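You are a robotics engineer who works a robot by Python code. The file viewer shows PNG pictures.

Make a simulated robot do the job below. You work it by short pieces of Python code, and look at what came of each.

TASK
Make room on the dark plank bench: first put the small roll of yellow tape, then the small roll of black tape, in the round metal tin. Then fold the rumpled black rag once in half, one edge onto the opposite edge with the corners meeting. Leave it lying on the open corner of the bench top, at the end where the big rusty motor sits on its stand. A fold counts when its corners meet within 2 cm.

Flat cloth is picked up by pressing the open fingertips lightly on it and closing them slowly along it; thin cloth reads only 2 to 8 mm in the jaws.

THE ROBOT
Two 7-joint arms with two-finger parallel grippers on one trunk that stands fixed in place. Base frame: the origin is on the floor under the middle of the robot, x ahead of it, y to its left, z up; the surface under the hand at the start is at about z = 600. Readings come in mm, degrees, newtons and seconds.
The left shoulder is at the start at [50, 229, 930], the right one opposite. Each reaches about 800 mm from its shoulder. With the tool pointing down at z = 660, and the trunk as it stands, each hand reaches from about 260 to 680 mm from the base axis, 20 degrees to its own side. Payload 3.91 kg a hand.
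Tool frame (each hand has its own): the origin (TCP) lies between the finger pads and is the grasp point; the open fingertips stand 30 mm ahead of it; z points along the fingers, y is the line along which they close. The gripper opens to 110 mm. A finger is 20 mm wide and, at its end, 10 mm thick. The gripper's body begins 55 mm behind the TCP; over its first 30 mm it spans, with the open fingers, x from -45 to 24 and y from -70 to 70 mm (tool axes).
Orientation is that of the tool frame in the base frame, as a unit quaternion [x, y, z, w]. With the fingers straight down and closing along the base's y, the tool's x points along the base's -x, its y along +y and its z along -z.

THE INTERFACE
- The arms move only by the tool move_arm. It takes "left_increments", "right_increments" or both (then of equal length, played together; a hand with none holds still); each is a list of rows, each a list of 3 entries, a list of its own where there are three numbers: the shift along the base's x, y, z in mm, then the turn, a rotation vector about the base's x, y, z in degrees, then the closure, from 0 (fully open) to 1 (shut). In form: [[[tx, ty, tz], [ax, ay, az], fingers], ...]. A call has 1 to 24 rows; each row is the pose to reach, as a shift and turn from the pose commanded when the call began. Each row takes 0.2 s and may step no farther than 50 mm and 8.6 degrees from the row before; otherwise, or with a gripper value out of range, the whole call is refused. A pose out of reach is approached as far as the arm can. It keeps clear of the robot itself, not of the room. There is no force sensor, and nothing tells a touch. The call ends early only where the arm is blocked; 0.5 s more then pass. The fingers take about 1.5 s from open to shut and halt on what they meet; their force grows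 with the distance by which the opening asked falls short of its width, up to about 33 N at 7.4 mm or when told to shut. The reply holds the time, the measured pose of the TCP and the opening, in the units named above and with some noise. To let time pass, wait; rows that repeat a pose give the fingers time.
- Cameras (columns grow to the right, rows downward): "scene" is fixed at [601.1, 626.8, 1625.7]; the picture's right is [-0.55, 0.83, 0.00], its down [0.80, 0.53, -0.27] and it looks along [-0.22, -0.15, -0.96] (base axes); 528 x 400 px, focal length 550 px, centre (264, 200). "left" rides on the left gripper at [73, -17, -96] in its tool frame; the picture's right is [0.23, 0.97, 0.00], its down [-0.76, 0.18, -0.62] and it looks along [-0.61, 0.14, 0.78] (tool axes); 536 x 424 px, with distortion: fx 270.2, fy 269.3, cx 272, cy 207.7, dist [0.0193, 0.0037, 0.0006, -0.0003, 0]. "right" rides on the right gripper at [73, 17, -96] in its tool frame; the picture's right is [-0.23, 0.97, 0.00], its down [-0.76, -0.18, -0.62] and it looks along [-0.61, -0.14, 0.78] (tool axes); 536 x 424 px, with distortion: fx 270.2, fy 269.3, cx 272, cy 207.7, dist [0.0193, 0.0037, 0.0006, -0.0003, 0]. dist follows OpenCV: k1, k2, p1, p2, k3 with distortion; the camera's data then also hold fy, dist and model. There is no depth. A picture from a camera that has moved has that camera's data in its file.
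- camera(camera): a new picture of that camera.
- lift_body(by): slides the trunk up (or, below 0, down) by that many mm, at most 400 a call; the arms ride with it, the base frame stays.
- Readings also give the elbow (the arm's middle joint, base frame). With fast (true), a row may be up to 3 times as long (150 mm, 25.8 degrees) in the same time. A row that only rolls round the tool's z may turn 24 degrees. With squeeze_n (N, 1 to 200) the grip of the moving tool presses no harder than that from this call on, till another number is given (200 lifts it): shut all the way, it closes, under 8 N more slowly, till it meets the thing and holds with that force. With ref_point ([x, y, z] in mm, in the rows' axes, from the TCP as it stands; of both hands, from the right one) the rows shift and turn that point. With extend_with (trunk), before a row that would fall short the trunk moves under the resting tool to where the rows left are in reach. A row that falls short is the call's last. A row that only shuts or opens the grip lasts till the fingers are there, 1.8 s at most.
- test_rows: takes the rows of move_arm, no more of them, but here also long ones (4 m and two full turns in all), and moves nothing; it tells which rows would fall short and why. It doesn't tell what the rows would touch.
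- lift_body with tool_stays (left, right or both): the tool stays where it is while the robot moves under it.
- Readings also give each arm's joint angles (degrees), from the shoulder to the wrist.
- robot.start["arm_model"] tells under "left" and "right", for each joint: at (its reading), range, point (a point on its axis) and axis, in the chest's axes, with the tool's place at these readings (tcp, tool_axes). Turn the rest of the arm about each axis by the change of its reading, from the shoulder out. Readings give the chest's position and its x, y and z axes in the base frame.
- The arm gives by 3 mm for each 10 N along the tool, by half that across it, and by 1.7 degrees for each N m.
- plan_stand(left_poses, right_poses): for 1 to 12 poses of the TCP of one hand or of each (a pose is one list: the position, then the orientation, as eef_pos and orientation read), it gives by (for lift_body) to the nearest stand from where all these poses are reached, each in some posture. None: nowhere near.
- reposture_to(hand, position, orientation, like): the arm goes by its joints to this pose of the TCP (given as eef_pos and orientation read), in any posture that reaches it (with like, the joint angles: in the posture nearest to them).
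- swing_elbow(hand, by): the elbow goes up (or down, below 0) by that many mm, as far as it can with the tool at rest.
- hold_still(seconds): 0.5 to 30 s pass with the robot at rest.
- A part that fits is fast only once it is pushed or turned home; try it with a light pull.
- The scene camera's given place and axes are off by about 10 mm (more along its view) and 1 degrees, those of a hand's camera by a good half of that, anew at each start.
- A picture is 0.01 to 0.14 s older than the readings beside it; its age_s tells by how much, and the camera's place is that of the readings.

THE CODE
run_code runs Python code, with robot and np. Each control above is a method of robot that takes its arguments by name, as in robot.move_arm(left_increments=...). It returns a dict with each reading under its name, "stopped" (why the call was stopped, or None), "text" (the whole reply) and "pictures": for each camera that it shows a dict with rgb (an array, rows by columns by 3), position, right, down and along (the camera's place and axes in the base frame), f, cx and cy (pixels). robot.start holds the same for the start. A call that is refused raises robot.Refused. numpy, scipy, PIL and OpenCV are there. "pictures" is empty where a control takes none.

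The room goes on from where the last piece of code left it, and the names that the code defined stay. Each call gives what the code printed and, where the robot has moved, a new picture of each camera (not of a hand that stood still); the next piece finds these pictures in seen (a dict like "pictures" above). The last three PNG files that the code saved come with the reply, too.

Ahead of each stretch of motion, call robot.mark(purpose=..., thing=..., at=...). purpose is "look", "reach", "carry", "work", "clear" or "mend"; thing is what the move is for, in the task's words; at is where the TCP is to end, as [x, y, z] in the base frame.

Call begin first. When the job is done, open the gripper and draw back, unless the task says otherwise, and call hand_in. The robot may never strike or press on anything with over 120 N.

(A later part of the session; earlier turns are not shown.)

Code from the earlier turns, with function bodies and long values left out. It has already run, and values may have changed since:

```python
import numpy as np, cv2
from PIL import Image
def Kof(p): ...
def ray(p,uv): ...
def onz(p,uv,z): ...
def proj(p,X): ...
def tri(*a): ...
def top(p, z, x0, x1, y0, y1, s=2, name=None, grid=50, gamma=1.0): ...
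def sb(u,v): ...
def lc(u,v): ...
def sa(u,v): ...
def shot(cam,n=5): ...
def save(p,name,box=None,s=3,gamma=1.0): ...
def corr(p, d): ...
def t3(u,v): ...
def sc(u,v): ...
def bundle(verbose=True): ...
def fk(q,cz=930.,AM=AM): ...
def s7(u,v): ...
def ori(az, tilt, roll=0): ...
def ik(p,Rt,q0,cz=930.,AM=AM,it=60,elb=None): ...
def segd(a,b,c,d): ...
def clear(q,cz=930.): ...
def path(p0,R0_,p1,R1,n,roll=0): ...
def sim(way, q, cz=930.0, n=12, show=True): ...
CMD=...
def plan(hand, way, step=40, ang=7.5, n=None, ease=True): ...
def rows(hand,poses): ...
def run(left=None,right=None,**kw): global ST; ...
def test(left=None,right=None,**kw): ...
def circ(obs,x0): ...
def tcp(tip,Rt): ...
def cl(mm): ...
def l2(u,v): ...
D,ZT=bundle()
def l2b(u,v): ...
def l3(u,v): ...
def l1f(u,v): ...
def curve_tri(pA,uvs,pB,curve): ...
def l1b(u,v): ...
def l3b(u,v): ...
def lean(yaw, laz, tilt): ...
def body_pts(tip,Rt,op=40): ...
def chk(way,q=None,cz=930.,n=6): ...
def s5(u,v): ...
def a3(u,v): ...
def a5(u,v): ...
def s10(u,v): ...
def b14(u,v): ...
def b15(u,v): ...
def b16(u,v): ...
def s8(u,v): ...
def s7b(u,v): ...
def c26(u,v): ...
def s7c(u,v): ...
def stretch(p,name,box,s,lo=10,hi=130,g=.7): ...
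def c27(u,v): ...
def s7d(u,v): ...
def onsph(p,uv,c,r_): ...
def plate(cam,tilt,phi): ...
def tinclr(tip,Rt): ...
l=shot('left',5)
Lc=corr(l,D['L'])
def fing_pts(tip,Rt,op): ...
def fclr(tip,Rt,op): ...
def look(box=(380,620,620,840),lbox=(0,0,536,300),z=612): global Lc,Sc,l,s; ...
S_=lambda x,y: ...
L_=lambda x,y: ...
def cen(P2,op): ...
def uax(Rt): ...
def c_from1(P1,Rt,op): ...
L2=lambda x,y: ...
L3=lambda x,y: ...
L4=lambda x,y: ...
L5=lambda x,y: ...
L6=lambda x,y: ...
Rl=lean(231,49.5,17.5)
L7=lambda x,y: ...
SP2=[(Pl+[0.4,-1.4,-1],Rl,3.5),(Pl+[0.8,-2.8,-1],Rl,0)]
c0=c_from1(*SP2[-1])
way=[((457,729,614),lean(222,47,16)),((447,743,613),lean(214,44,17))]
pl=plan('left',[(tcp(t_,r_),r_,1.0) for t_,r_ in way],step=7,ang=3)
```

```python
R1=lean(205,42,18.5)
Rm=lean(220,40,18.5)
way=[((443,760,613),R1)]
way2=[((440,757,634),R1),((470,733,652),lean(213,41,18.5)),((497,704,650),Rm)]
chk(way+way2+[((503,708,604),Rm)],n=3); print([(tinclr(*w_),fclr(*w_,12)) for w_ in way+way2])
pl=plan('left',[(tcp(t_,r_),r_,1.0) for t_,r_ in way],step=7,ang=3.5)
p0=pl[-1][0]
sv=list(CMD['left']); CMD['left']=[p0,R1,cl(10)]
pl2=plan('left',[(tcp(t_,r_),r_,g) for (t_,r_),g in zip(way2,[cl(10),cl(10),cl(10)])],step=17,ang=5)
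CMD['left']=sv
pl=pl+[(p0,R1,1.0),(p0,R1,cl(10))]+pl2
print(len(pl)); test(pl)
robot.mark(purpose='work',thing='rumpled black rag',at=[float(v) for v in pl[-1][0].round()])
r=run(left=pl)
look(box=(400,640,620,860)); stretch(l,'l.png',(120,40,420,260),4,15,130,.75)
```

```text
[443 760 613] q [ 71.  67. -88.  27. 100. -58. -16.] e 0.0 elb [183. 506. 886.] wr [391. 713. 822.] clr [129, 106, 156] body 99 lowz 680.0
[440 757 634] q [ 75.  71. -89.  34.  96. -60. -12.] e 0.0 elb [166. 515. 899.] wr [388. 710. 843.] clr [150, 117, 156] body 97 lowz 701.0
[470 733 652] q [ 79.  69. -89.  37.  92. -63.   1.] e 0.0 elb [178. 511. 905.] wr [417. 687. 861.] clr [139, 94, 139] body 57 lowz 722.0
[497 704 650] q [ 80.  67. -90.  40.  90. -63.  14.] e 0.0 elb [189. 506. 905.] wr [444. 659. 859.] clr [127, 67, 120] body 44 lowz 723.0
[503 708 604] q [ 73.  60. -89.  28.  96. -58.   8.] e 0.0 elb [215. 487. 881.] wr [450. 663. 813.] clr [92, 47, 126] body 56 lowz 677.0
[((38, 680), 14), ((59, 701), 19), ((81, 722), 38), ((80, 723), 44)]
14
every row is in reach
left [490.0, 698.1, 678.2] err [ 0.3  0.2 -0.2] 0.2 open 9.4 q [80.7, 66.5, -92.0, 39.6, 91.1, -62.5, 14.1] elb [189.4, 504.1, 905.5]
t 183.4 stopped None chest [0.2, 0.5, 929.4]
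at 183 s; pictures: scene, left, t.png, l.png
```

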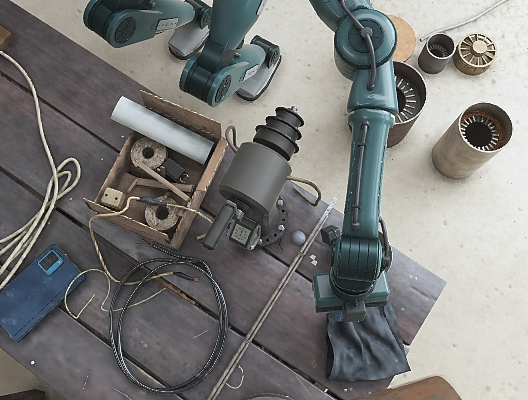

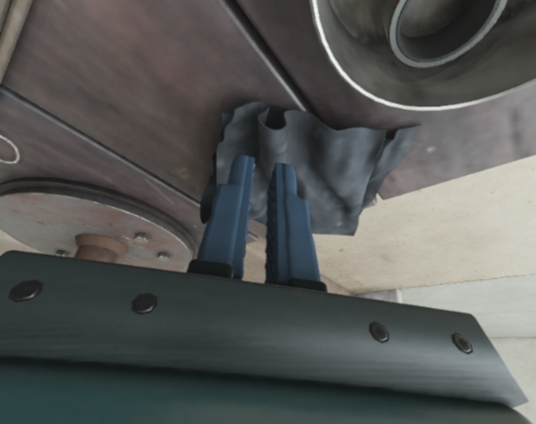

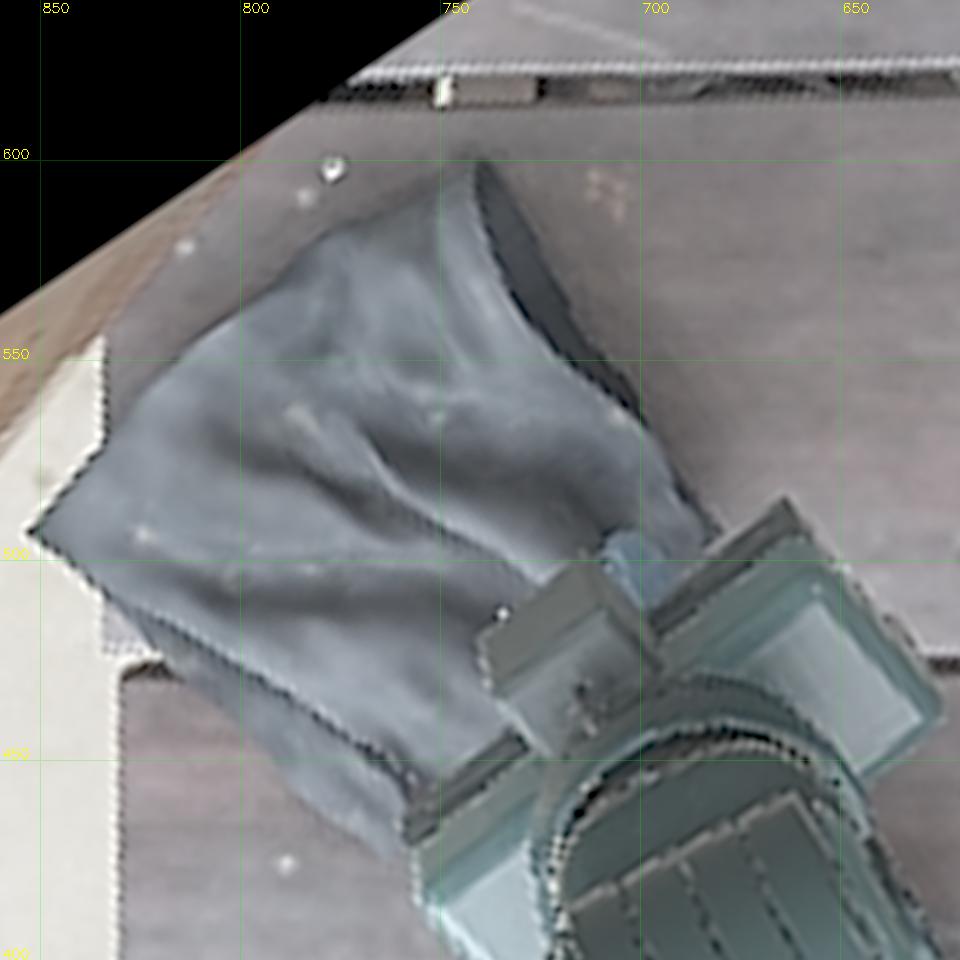

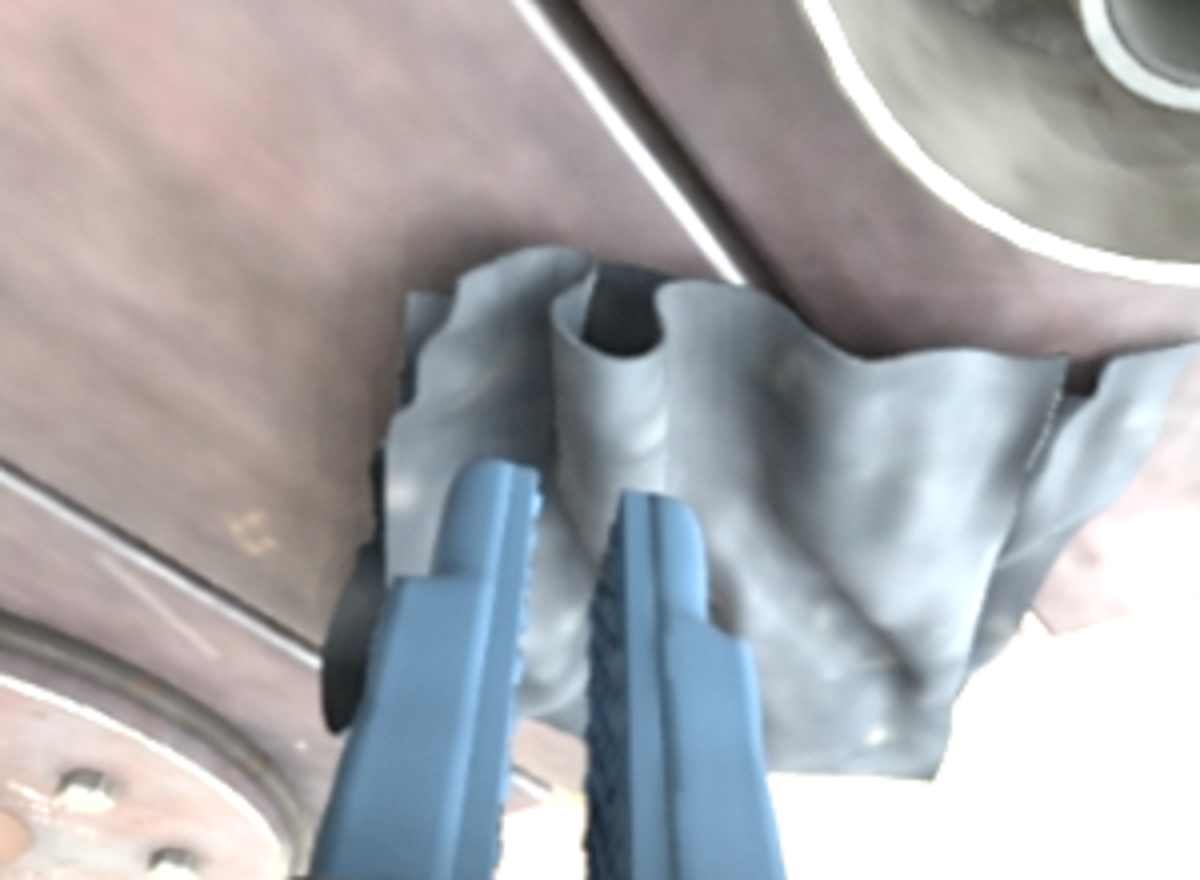

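```python
L8=lambda x,y:(120+x/4-.5,40+y/4-.5)
for k,uu,zs in [('Bl',(457,280),(618,625,632)),('c1',(408,293),(610,616)),('valley2',(560,248),(608,614)),('loopL',(555,310),(620,626)),('top',(620,355),(626,632)),('loopR',(662,325),(620,626)),('valley1',(700,283),(608,614)),('Br',(1065,355),(616,622)),('c2',(1200,342),(605,610)),('Aend',(620,263),(605,610)),('faredge',(385,440),(620,628))]:
    print(k,[onz(Lc,L8(*uu),z).round() for z in zs])
top(Lc,618,400,560,650,790,6,'t2.png',grid=20,gamma=.6)
stretch(l,'l2.png',(340,90,440,190),8,10,120,.7)
```

```text
Bl [array([502., 682., 618.]), array([498., 679., 625.]), array([493., 675., 632.])]
c1 [array([515., 683., 610.]), array([511., 680., 616.])]
valley2 [array([492., 691., 608.]), array([489., 688., 614.])]
loopL [array([493., 693., 620.]), array([489., 689., 626.])]
top [array([487., 700., 626.]), array([483., 697., 632.])]
loopR [array([482., 703., 620.]), array([479., 699., 626.])]
valley1 [array([479., 708., 608.]), array([476., 704., 614.])]
Br [array([438., 744., 616.]), array([437., 738., 622.])]
c2 [array([423., 763., 605.]), array([422., 758., 610.])]
Aend [array([488., 700., 605.]), array([485., 697., 610.])]
faredge [array([533., 696., 620.]), array([526., 692., 628.])]
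at 183 s; pictures: t2.png, l2.png
```

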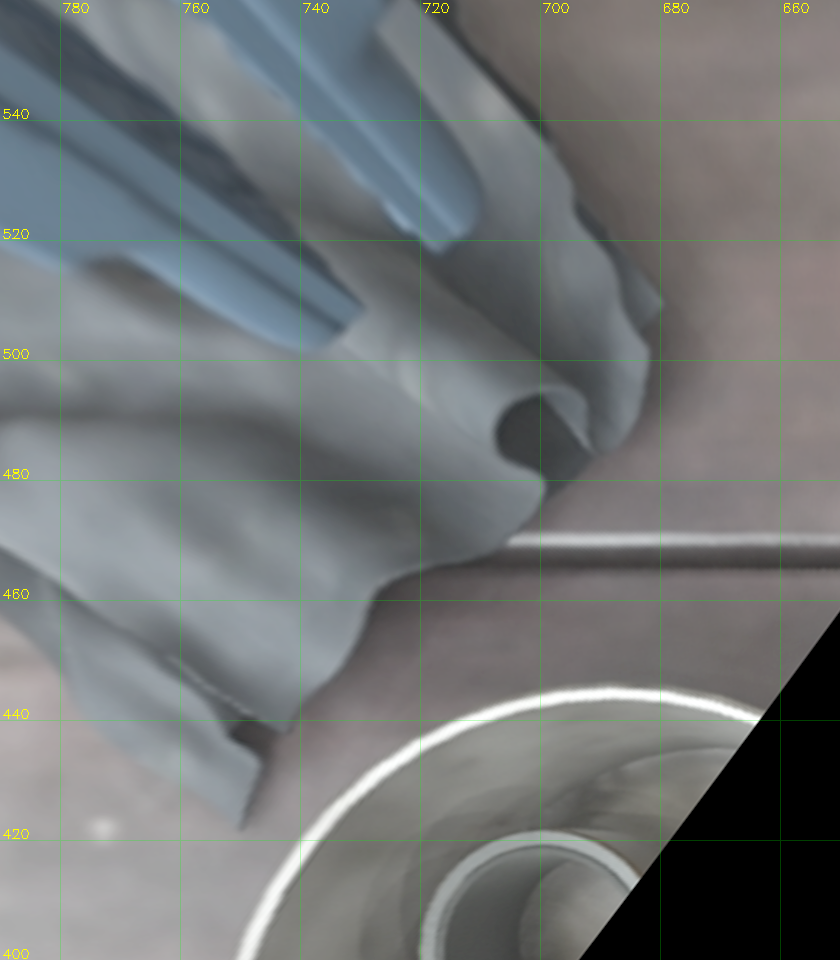

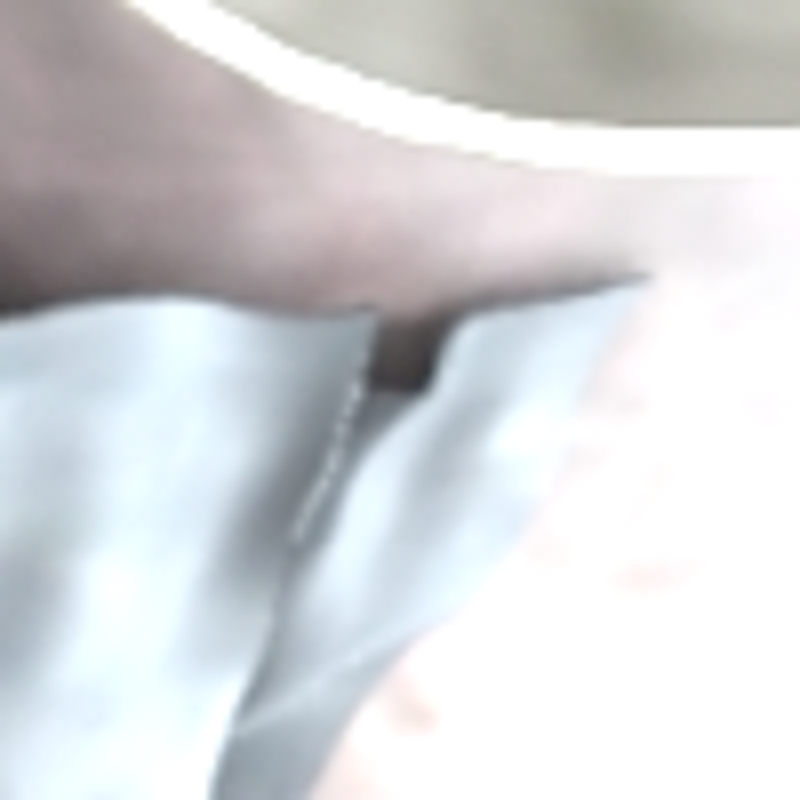

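```python
Rm=lean(223,42.5,17.5); um=uax(Rm); print(um.round(3))
C0=np.array([494.3,706.2,604.0])
def cs(o,z=0): return C0-um*(o-22)*0.28+[0,0,z]
SP=[(C0+[-4,-4,34],lean(221,41,18),20),(C0+[-4,-4,22],Rm,22),(C0+[-2,-2,11],Rm,22),(C0+[0,0,3],Rm,22),(C0,Rm,22)]+[(cs(o),Rm,o) for o in (27,32,37,42,47,52)]
SP[0]=(SP[0][0],SP[0][1],22)
chk([(a[0],a[1]) for a in (SP[4],SP[-1])],n=3)
for P,Rt,o in SP: print(fing_pts(P,Rt,o)[:,2].min().round(1),(P-um*(o/2+5)).round(),(P+um*(o/2+5)).round(),tinclr(P,Rt),fclr(P,Rt,o))
pl=[(tcp(a[0],a[1]),a[1],cl(a[2])) for a in SP]; test(pl)
robot.mark(purpose='work',thing='rumpled black rag',at=[float(v) for v in pl[-1][0].round()])
r=run(left=pl)
look(box=(400,640,620,860)); stretch(l,'l.png',(150,70,450,290),4,15,130,.75)
```

```text
[ 0.682 -0.732  0.003]
[494. 706. 604.] q [ 74.  62. -92.  32.  95. -58.  13.] e 0.0 elb [207. 493. 885.] wr [446. 661. 814.] clr [103, 52, 123] body 53 lowz 678.0
[489. 712. 604.] q [ 74.  63. -91.  31.  96. -58.  12.] e 0.0 elb [204. 495. 885.] wr [440. 668. 814.] clr [105, 57, 125] body 51 lowz 678.0
634.9 [479. 714. 638.] [501. 690. 638.] (68, 711) 31
622.9 [479. 714. 626.] [501. 690. 626.] (57, 700) 25
611.9 [481. 716. 615.] [503. 692. 615.] (46, 689) 24
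603.9 [483. 718. 607.] [505. 694. 607.] (38, 681) 23
600.9 [483. 718. 604.] [505. 694. 604.] (35, 678) 23
600.9 [481. 721. 604.] [506. 694. 604.] (35, 678) 22
600.9 [478. 724. 604.] [507. 693. 604.] (35, 678) 21
600.9 [475. 726. 604.] [507. 692. 604.] (35, 678) 20
600.9 [473. 729. 604.] [508. 691. 604.] (35, 678) 20
600.9 [470. 732. 604.] [509. 690. 604.] (35, 678) 20
600.9 [467. 735. 604.] [510. 690. 604.] (35, 678) 20
every row is in reach
left [482.8, 706.5, 633.1] err [0.9 0.2 0.5] 0.2 open 51.8 q [73.4, 62.5, -89.8, 31.4, 95.1, -58.8, 12.3] elb [203.7, 493.6, 885.6]
t 185.9 stopped None chest [0.1, 0.4, 929.5]
at 186 s; pictures: scene, left, t.png, l.png
```

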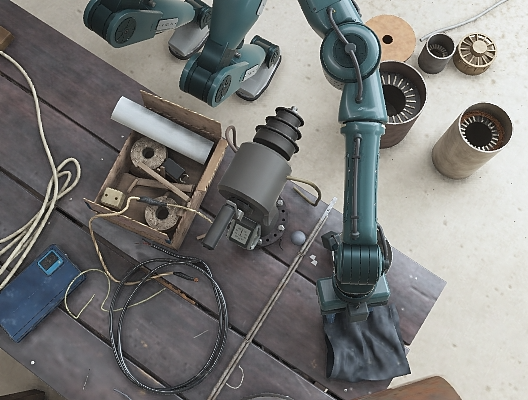

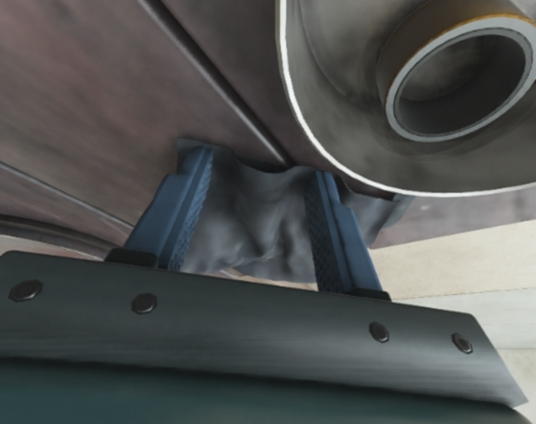

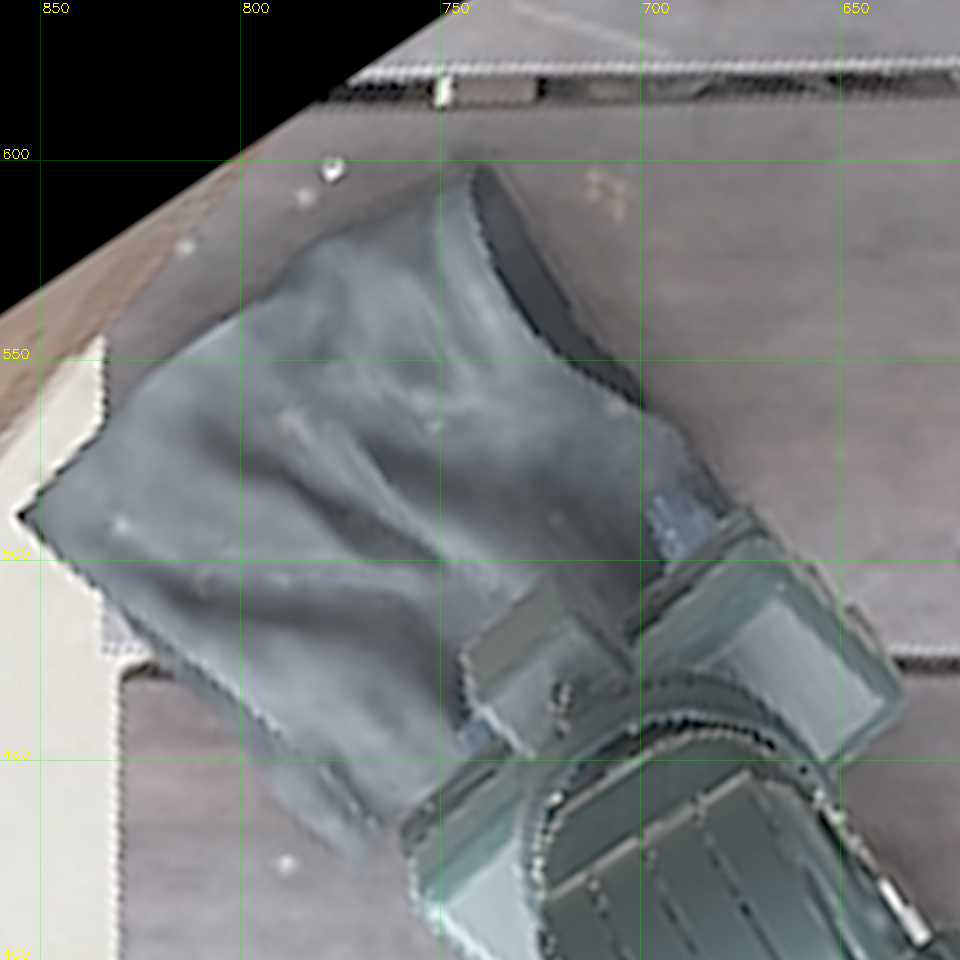

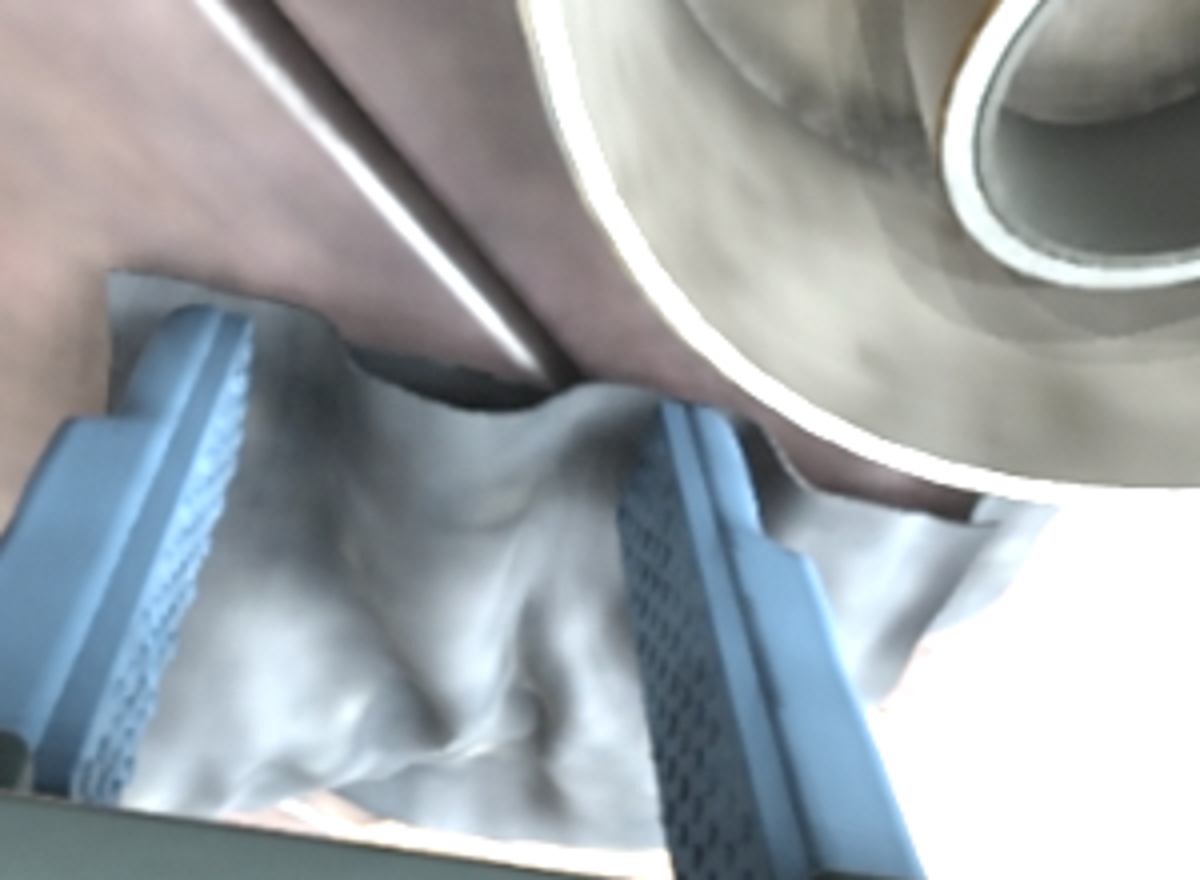

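```python
C1=cs(52)-um*2.5
Ce=np.array([479.,704,603.8])
SP=[(cs(52)-um*1.2,Rm,56),(C1,Rm,60)]
for f in (.12,.3,.5,.7,.88,1.0):
    az=42.5-27*f
    SP.append((C1+(Ce-C1)*f,lean(az+180.5,az,17.5-1.5*f),60))
chk([(a[0],a[1]) for a in SP[1::2]],n=3)
for P,Rt,o in SP: print(fing_pts(P,Rt,o)[:,2].min().round(1),(P-uax(Rt)*(o/2+5)).round(),(P+uax(Rt)*(o/2+5)).round(),tinclr(P,Rt),fclr(P,Rt,o))
pl=[(tcp(a[0],a[1]),a[1],cl(a[2])) for a in SP]; test(pl)
```

```text
[487. 714. 604.] q [ 73.  63. -90.  31.  95. -59.  12.] e 0.0 elb [203. 495. 884.] wr [438. 669. 814.] clr [106, 59, 126] body 51 lowz 678.0
[485. 711. 604.] q [ 72.  64. -88.  32.  98. -59.   2.] e 0.0 elb [198. 498. 884.] wr [431. 675. 814.] clr [112, 66, 128] body 46 lowz 678.0
[481. 707. 604.] q [ 71.  64. -86.  31. 101. -60. -12.] e 0.0 elb [195. 499. 883.] wr [424. 682. 815.] clr [115, 73, 132] body 56 lowz 678.0
[479. 704. 604.] q [ 71.  64. -85.  29. 103. -62. -23.] e 0.0 elb [196. 499. 881.] wr [421. 688. 815.] clr [113, 76, 136] body 71 lowz 679.0
600.9 [465. 737. 604.] [510. 689. 604.] (35, 678) 20
600.9 [463. 740. 604.] [511. 689. 604.] (35, 678) 20
600.9 [464. 740. 604.] [508. 686. 604.] (35, 678) 20
600.9 [464. 740. 604.] [505. 682. 604.] (35, 678) 21
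600.9 [466. 740. 604.] [500. 679. 604.] (35, 678) 22
600.9 [467. 739. 604.] [496. 675. 604.] (36, 678) 23
600.9 [468. 738. 604.] [491. 672. 604.] (36, 679) 24
600.9 [469. 738. 604.] [489. 670. 604.] (36, 679) 24
every row is in reach
at 186 s; pictures: scene
```

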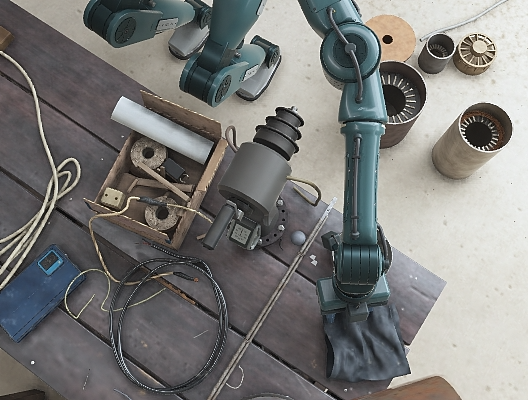

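```python
robot.mark(purpose='work',thing='rumpled black rag',at=[float(v) for v in pl[-1][0].round()])
r=run(left=pl)
look(box=(400,640,620,860)); stretch(l,'l.png',(150,70,450,290),4,15,130,.75)
```

```text
left [471.5, 700.0, 633.5] err [ 0.5 -1.8  0.9] 0.4 open 59.8 q [70.1, 64.3, -83.1, 29.8, 101.7, -62.1, -22.1] elb [194.1, 501.3, 881.0]
t 187.9 stopped None chest [0.2, 0.6, 929.4]
at 188 s; pictures: scene, left, t.png, l.png
```

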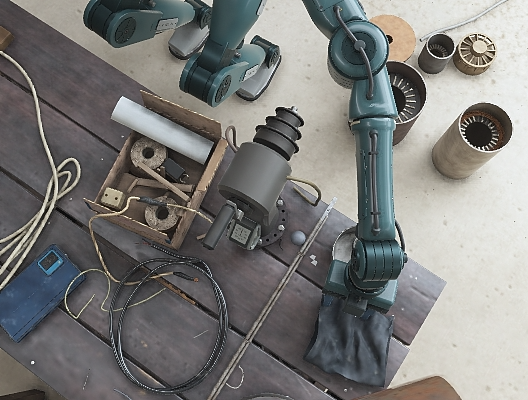

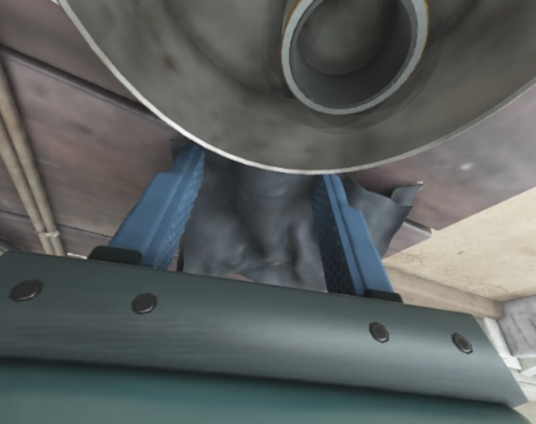

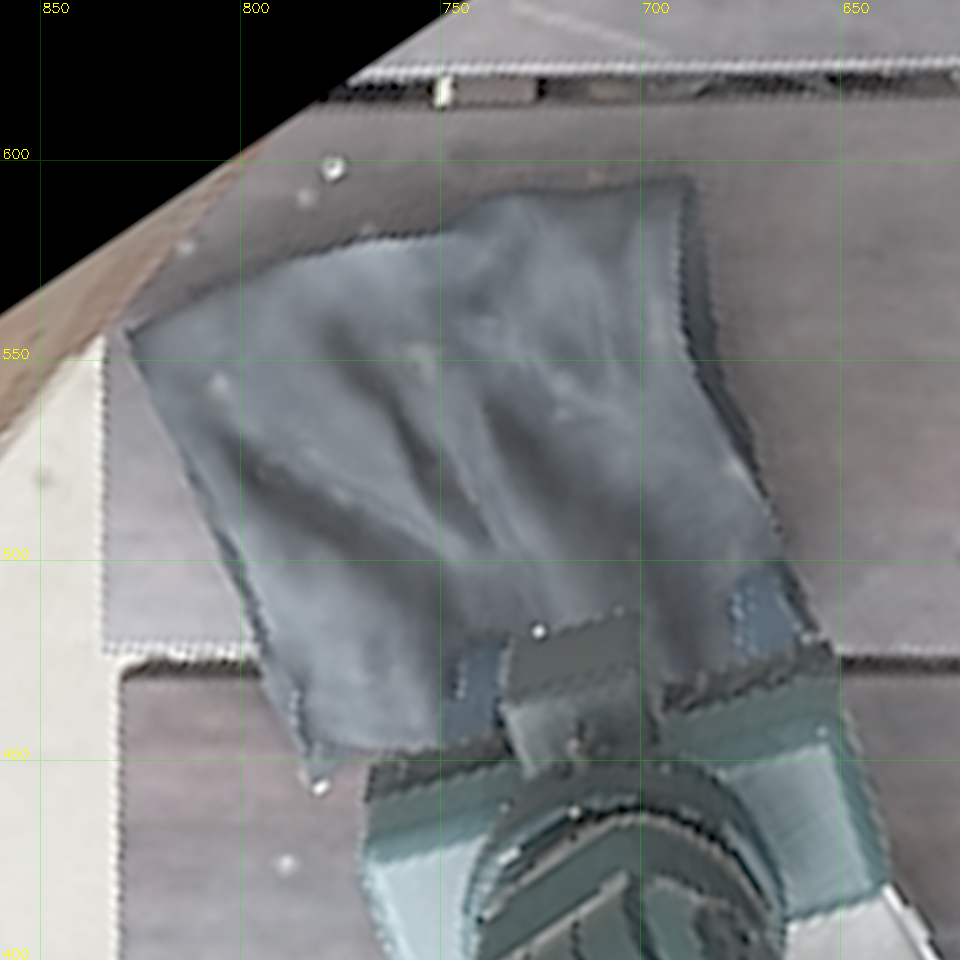

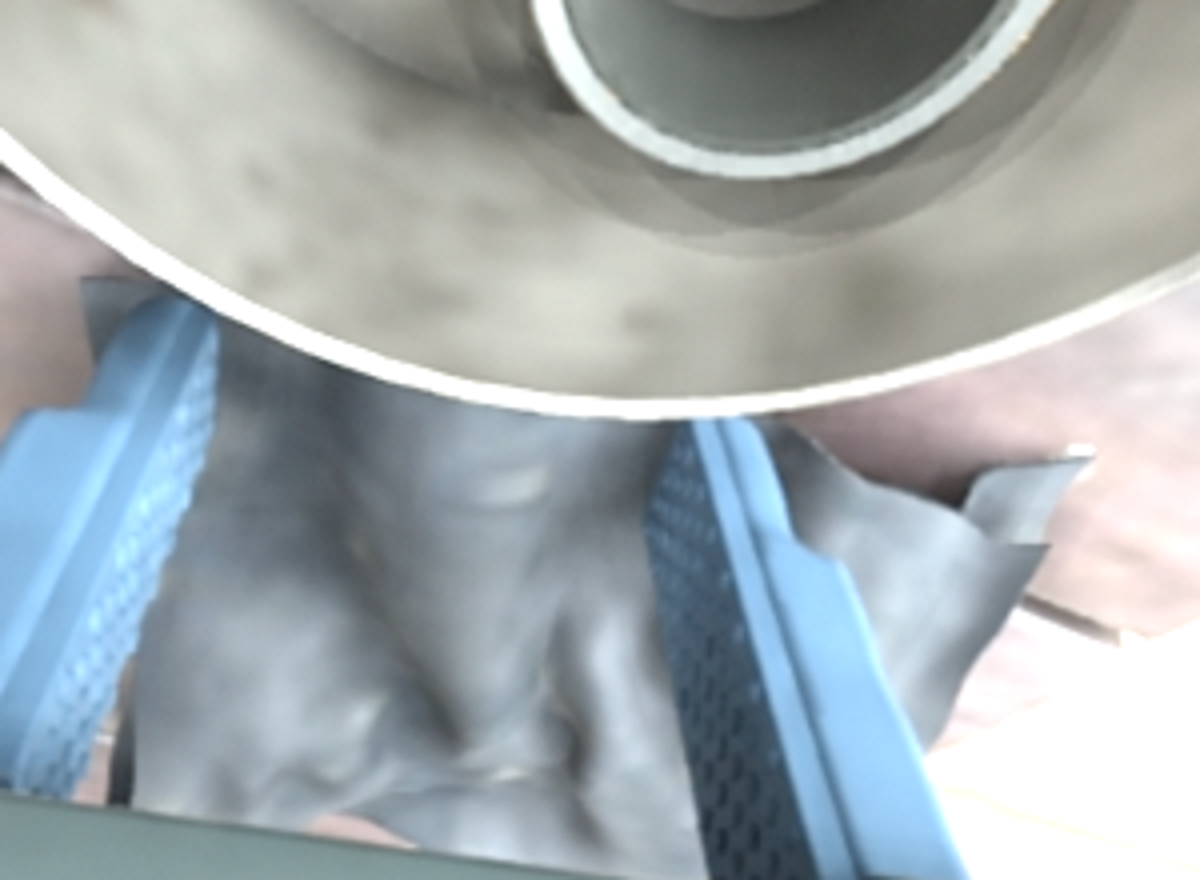

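```python
Re=SP[-1][1]
Rv=lean(195,15,13)
pl=[(tcp(Ce+[-1,-3,0],Re),Re,cl(60)),(tcp(Ce+[-2,-7,0],Re),Re,cl(60)),(tcp(Ce+[-2,-7,0],Re),Re,cl(60))]
sv=list(CMD['left']); CMD['left']=list(pl[-1])
way=[(Ce+[-3,-7,24],Re,cl(60)),((462,712,668),Re,cl(45)),((428,745,682),Rv,cl(10))]
pl+=plan('left',[(tcp(t_,r_),r_,g) for t_,r_,g in way],step=18,ang=5)
CMD['left']=sv
chk([(Ce+[-2,-7,0],Re)]+[(a[0],a[1]) for a in way],n=3)
print([fclr(p_+30*r_.apply([0,0,1]),r_,110*(1-g)) for p_,r_,g in pl]); test(pl)
robot.mark(purpose='clear',thing='rumpled black rag',at=[float(v) for v in pl[-1][0].round()])
r=run(left=pl)
look(box=(400,640,620,860)); stretch(l,'l.png',(100,20,400,240),4,15,130,.75)
```

```text
[477. 697. 604.] q [ 70.  66. -84.  35. 101. -61. -19.] e 0.0 elb [184. 505. 883.] wr [419. 681. 815.] clr [127, 78, 129] body 64 lowz 679.0
[476. 697. 628.] q [ 73.  69. -84.  38.  99. -64. -17.] e 0.0 elb [176. 511. 894.] wr [418. 681. 839.] clr [138, 87, 131] body 64 lowz 703.0
[462 712 668] q [ 78.  72. -83.  39.  96. -69. -18.] e 0.0 elb [163. 517. 909.] wr [404. 696. 879.] clr [156, 112, 147] body 82 lowz 743.0
[428 745 682] q [ 81.  70. -83.  27.  96. -75. -29.] e 0.0 elb [175. 513. 913.] wr [380. 732. 896.] clr [144, 126, 179] body 109 lowz 759.0
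[22, 19, 19, 21, 26, 29, 29, 31, 34, 37, 38]
every row is in reach
left [421.7, 741.0, 709.6] err [ 0.2 -2.3 -1.6] 0.4 open 9.9 q [81.8, 70.4, -85.2, 28.2, 97.6, -74.5, -28.6] elb [171.6, 513.3, 915.1]
t 190.6 stopped None chest [0.2, 0.6, 929.6]
at 191 s; pictures: scene, left, t.png, l.png
```

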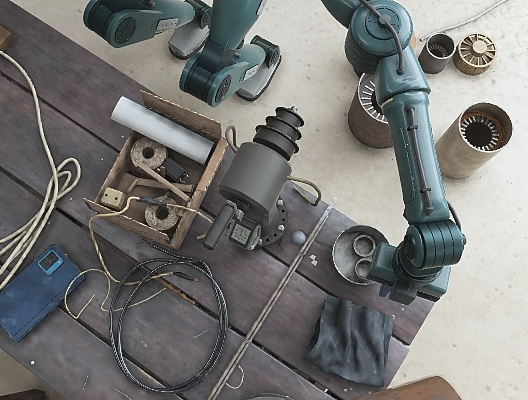

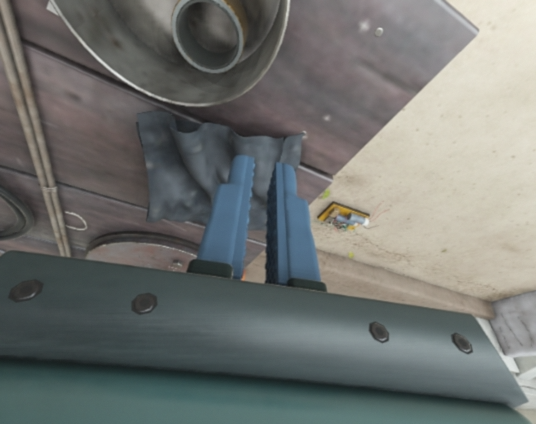

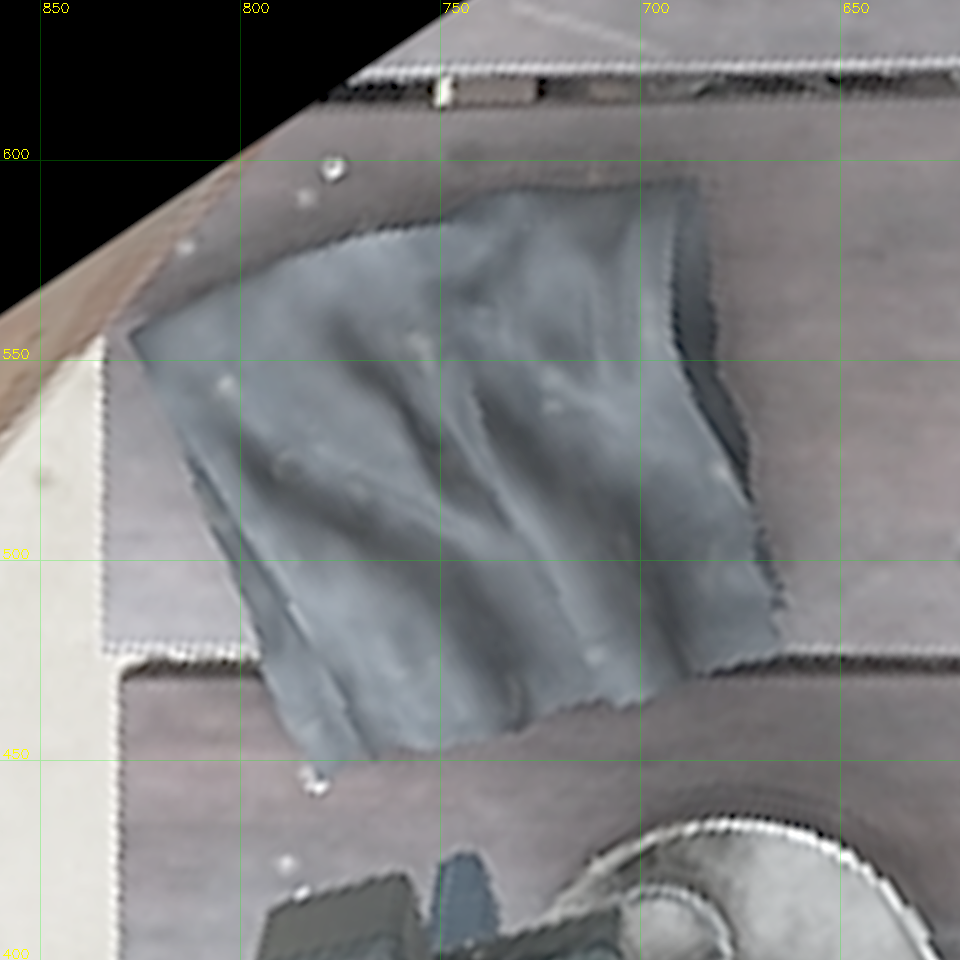

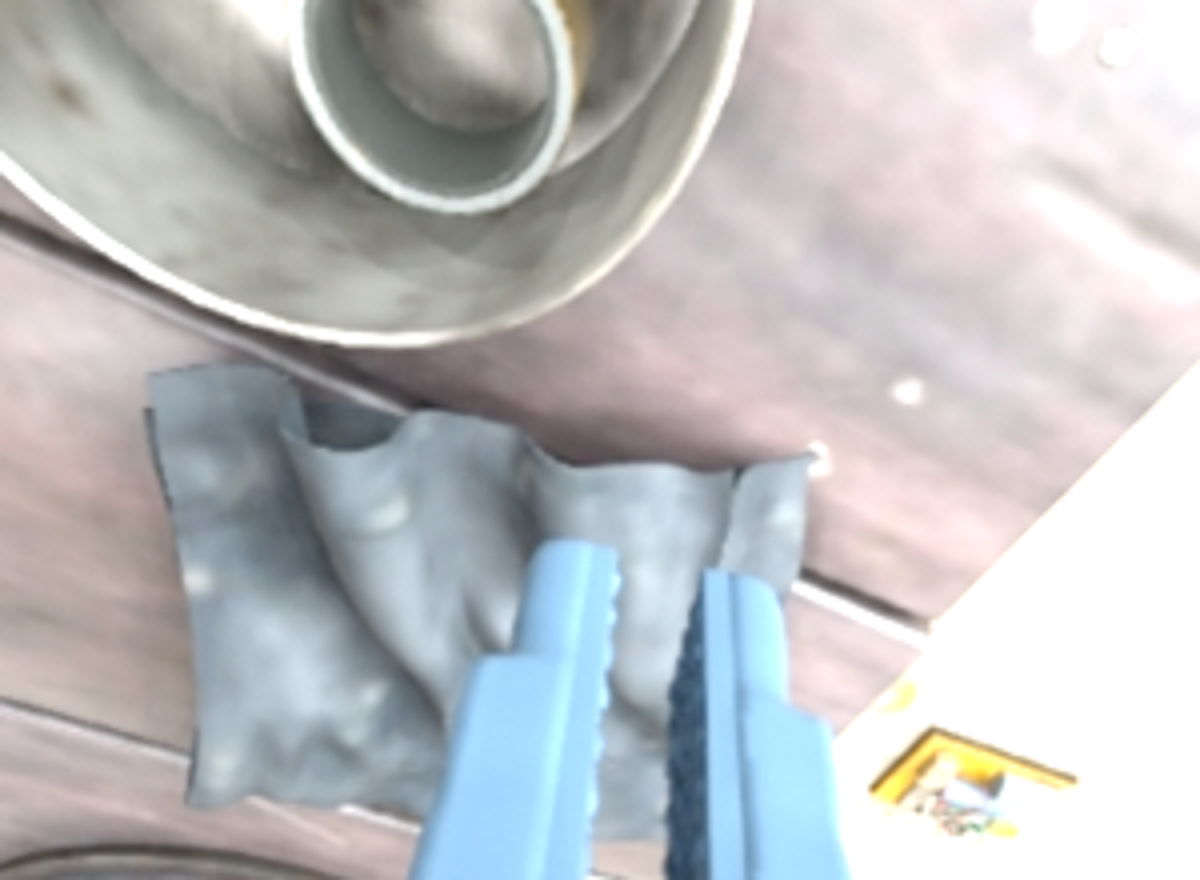

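```python
s=shot('scene',16); Sc=corr(s,D['S']); l=shot('left',10); Lc=corr(l,D['L'])
stretch(s,'s.png',(315,285,405,335),14,20,130,.8)
a=l['rgb']
def crop(p,box,s_,lo,hi,g):
    a=p['rgb'][box[1]:box[3],box[0]:box[2]]; a=np.clip((a-lo)/(hi-lo),0,1)**g*255
    return Image.fromarray(a.astype(np.uint8)).resize((a.shape[1]*s_,a.shape[0]*s_),Image.BICUBIC)
im=Image.new('RGB',(1400,700)); im.paste(crop(l,(125,100,175,150),14,20,140,.8),(0,0)); im.paste(crop(l,(262,115,312,165),14,20,140,.8),(700,0)); im.save('l.png')
```

```text
at 191 s; pictures: s.png, l.png
```

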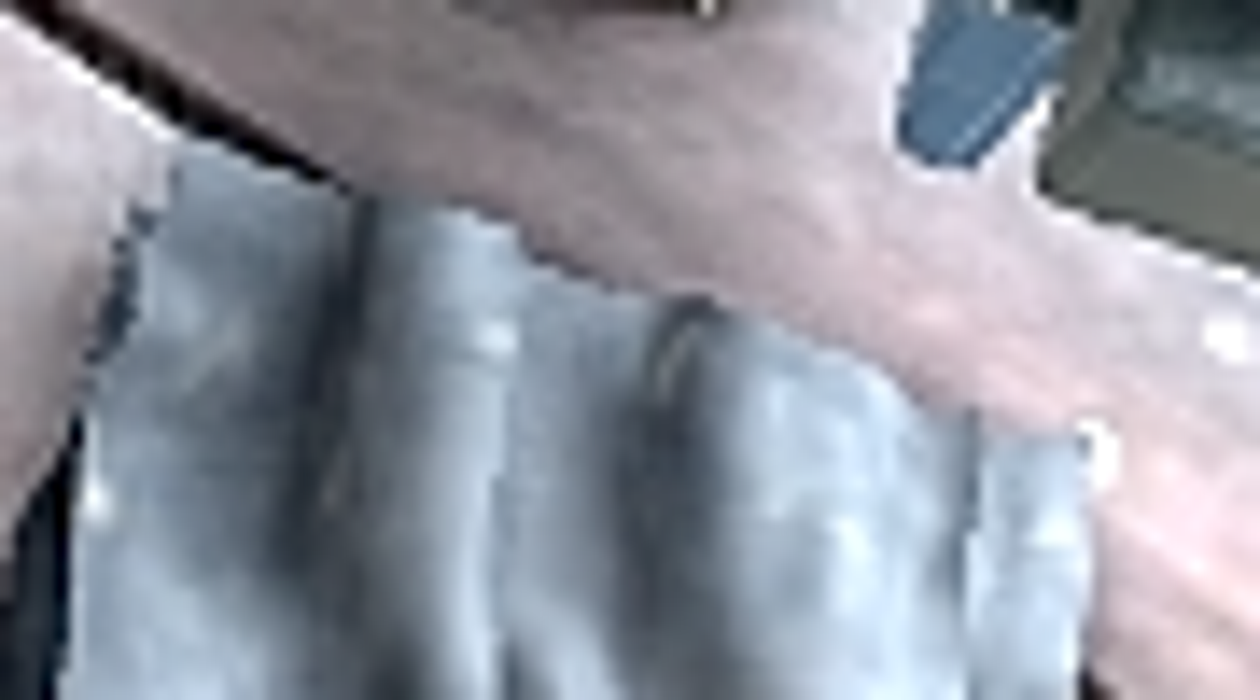

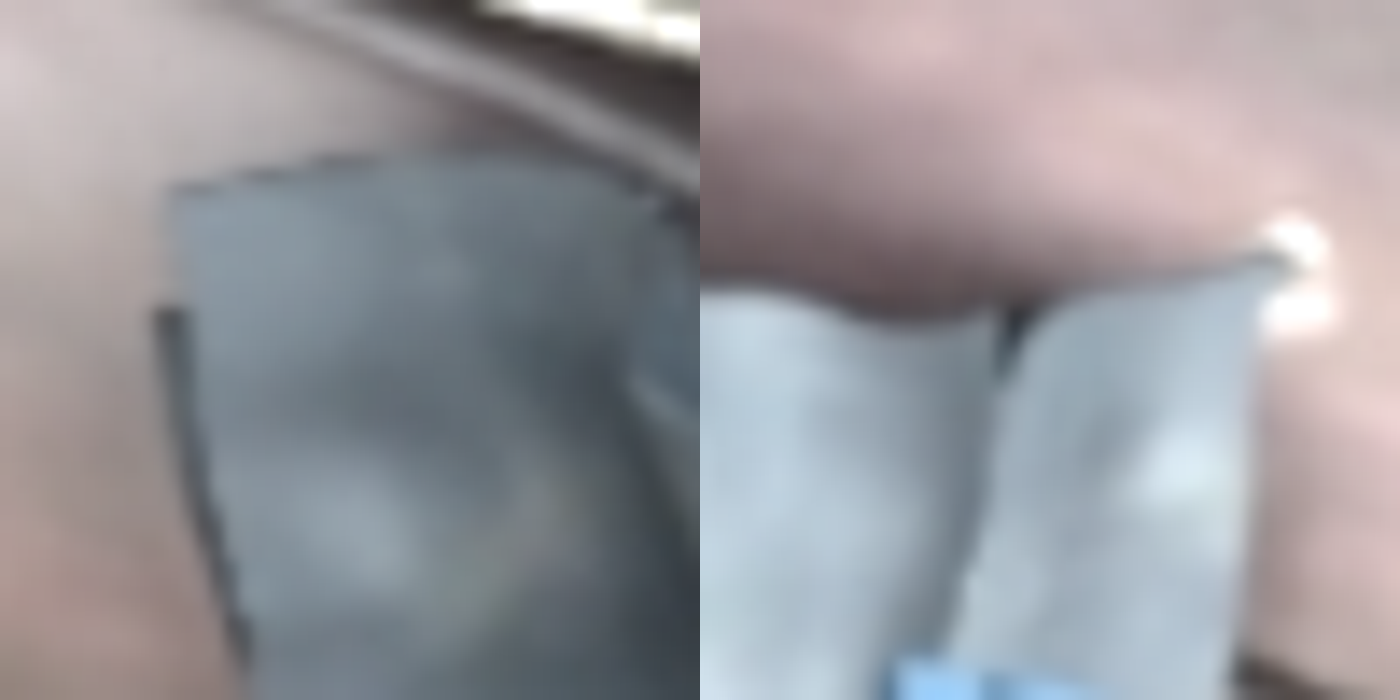

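```python
S9=lambda x,y:(315+x/14-.5,285+y/14-.5)
La=lambda x,y:(125+x/14-.5,100+y/14-.5)
Lb=lambda x,y:(262+(x-700)/14-.5,115+y/14-.5)
T={}
for k,a,b in [('Bl',S9(178,150),La(168,188)),('c1',S9(135,203),La(155,310)),('Br',S9(978,408),Lb(1005,308)),('c2',S9(1090,435),Lb(1292,255))]:
    T[k]=tri((Sc,a),(Lc,b)); print(k,T[k])
print('far',(T['Bl'][0]-T['c1'][0]).round(1),np.linalg.norm(T['Bl'][0]-T['c1'][0]).round(1))
print('near',(T['Br'][0]-T['c2'][0]).round(1),np.linalg.norm(T['Br'][0]-T['c2'][0]).round(1))
L10=lambda x,y:(100+x/4-.5,20+y/4-.5)
for k,a,b in [('ridge',S9(450,205),L10(345,450)),('nearridge',S9(800,340),L10(590,465)),('valley',S9(640,298),L10(470,415))]: print(k,tri((Sc,a),(Lc,b)))
```

```text
Bl (array([479.7, 664.7, 617.7]), [0.4, 0.4])
c1 (array([488.5, 664.2, 616.9]), [0.9, 0.9])
Br (array([448.9, 767.8, 611.8]), [1.4, 1.4])
c2 (array([442.5, 782.6, 604.6]), [1.6, 1.6])
far [-8.8  0.5  0.8] 8.9
near [  6.4 -14.8   7.2] 17.7
ridge (array([467.9, 698.5, 629.4]), [2.5, 2.5])
nearridge (array([456. , 742.2, 620.5]), [0.0, 0.0])
valley (array([461.9, 721.3, 614. ]), [2.1, 2.1])
at 191 s; pictures: none, as the robot has not moved
```

```python
Rn=lean(198.5,18.5,28.5); print(uax(Rn).round(3))
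Cn=np.array([458.3,775.3,604.6])
ax=Rn.apply([0,0,1])
way=[((438,762,650),lean(197,17,22)),(Cn-ax*18,Rn),(Cn,Rn)]
chk(way,n=3); print([(tinclr(*w_),fclr(*w_,16)) for w_ in way])
pl=plan('left',[(tcp(t_,r_),r_,cl(16)) for t_,r_ in way],step=14,ang=4.5)
pl=[(p_,r_,cl(16)) for p_,r_,g in pl]
print(len(pl)); test(pl)
```

```text
[ 0.317 -0.948 -0.   ]
[438 762 650] q [ 73.  72. -82.  29. 106. -62. -30.] e 0.0 elb [159. 518. 899.] wr [359. 738. 854.] clr [157, 138, 183] body 115 lowz 719.0
[450. 773. 620.] q [ 64.  70. -79.  26. 115. -52. -35.] e 0.0 elb [163. 514. 880.] wr [351. 739. 814.] clr [149, 134, 180] body 123 lowz 674.0
[458. 775. 605.] q [ 65.  60. -77.   8. 117. -55. -45.] e 1.5 elb [206. 489. 863.] wr [358. 740. 798.] clr [100, 93, 179] body 129 lowz 658.0
[((77, 720), 27), ((41, 681), 23), ((24, 665), 22)]
8
every row is in reach
at 191 s; pictures: scene
```

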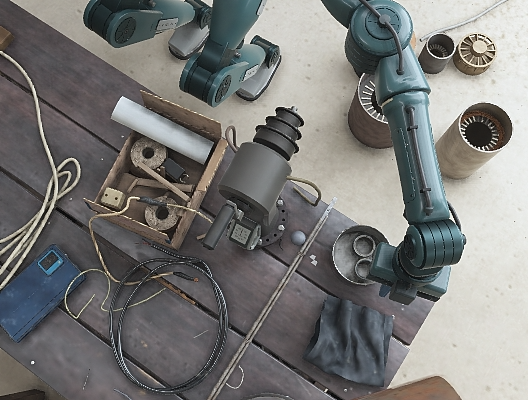

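```python
Rn=lean(205.5,25.5,27.5); print(uax(Rn).round(3))
Cn=np.array([458.5,776.5,604.7])
ax=Rn.apply([0,0,1])
way=[((438,762,650),lean(200,20,21)),(Cn-ax*18,Rn),(Cn,Rn)]
chk(way,n=3); print([(tinclr(*w_),fclr(*w_,17)) for w_ in way])
pl=plan('left',[(tcp(t_,r_),r_,cl(17)) for t_,r_ in way],step=14,ang=4.5)
pl=[(p_,r_,cl(17)) for p_,r_,g in pl]
test(pl)
robot.mark(purpose='work',thing='rumpled black rag',at=[float(v) for v in pl[-1][0].round()])
r=run(left=pl)
look(box=(400,640,620,860)); stretch(l,'l.png',(190,110,340,220),8,15,130,.75)
```

```text
[ 0.431 -0.903  0.   ]
[438 762 650] q [ 73.  72. -83.  29. 104. -62. -26.] e 0.0 elb [161. 517. 899.] wr [364. 735. 855.] clr [155, 135, 181] body 115 lowz 721.0
[451. 773. 621.] q [ 66.  71. -82.  30. 110. -50. -22.] e 0.0 elb [158. 517. 885.] wr [359. 729. 816.] clr [155, 134, 171] body 118 lowz 676.0
[458. 776. 605.] q [ 65.  64. -80.  17. 113. -51. -30.] e 0.0 elb [190. 499. 869.] wr [367. 733. 800.] clr [118, 106, 171] body 119 lowz 661.0
[((78, 721), 27), ((41, 683), 25), ((25, 667), 24)]
every row is in reach
left [444.6, 770.2, 630.9] err [-1.4 -0.3 -0.4] 0.1 open 16.6 q [64.5, 64.5, -78.2, 18.0, 111.1, -51.5, -29.2] elb [186.7, 498.5, 869.8]
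t 192.6 stopped None chest [0.0, 0.4, 929.6]
at 193 s; pictures: scene, left, t.png, l.png
```

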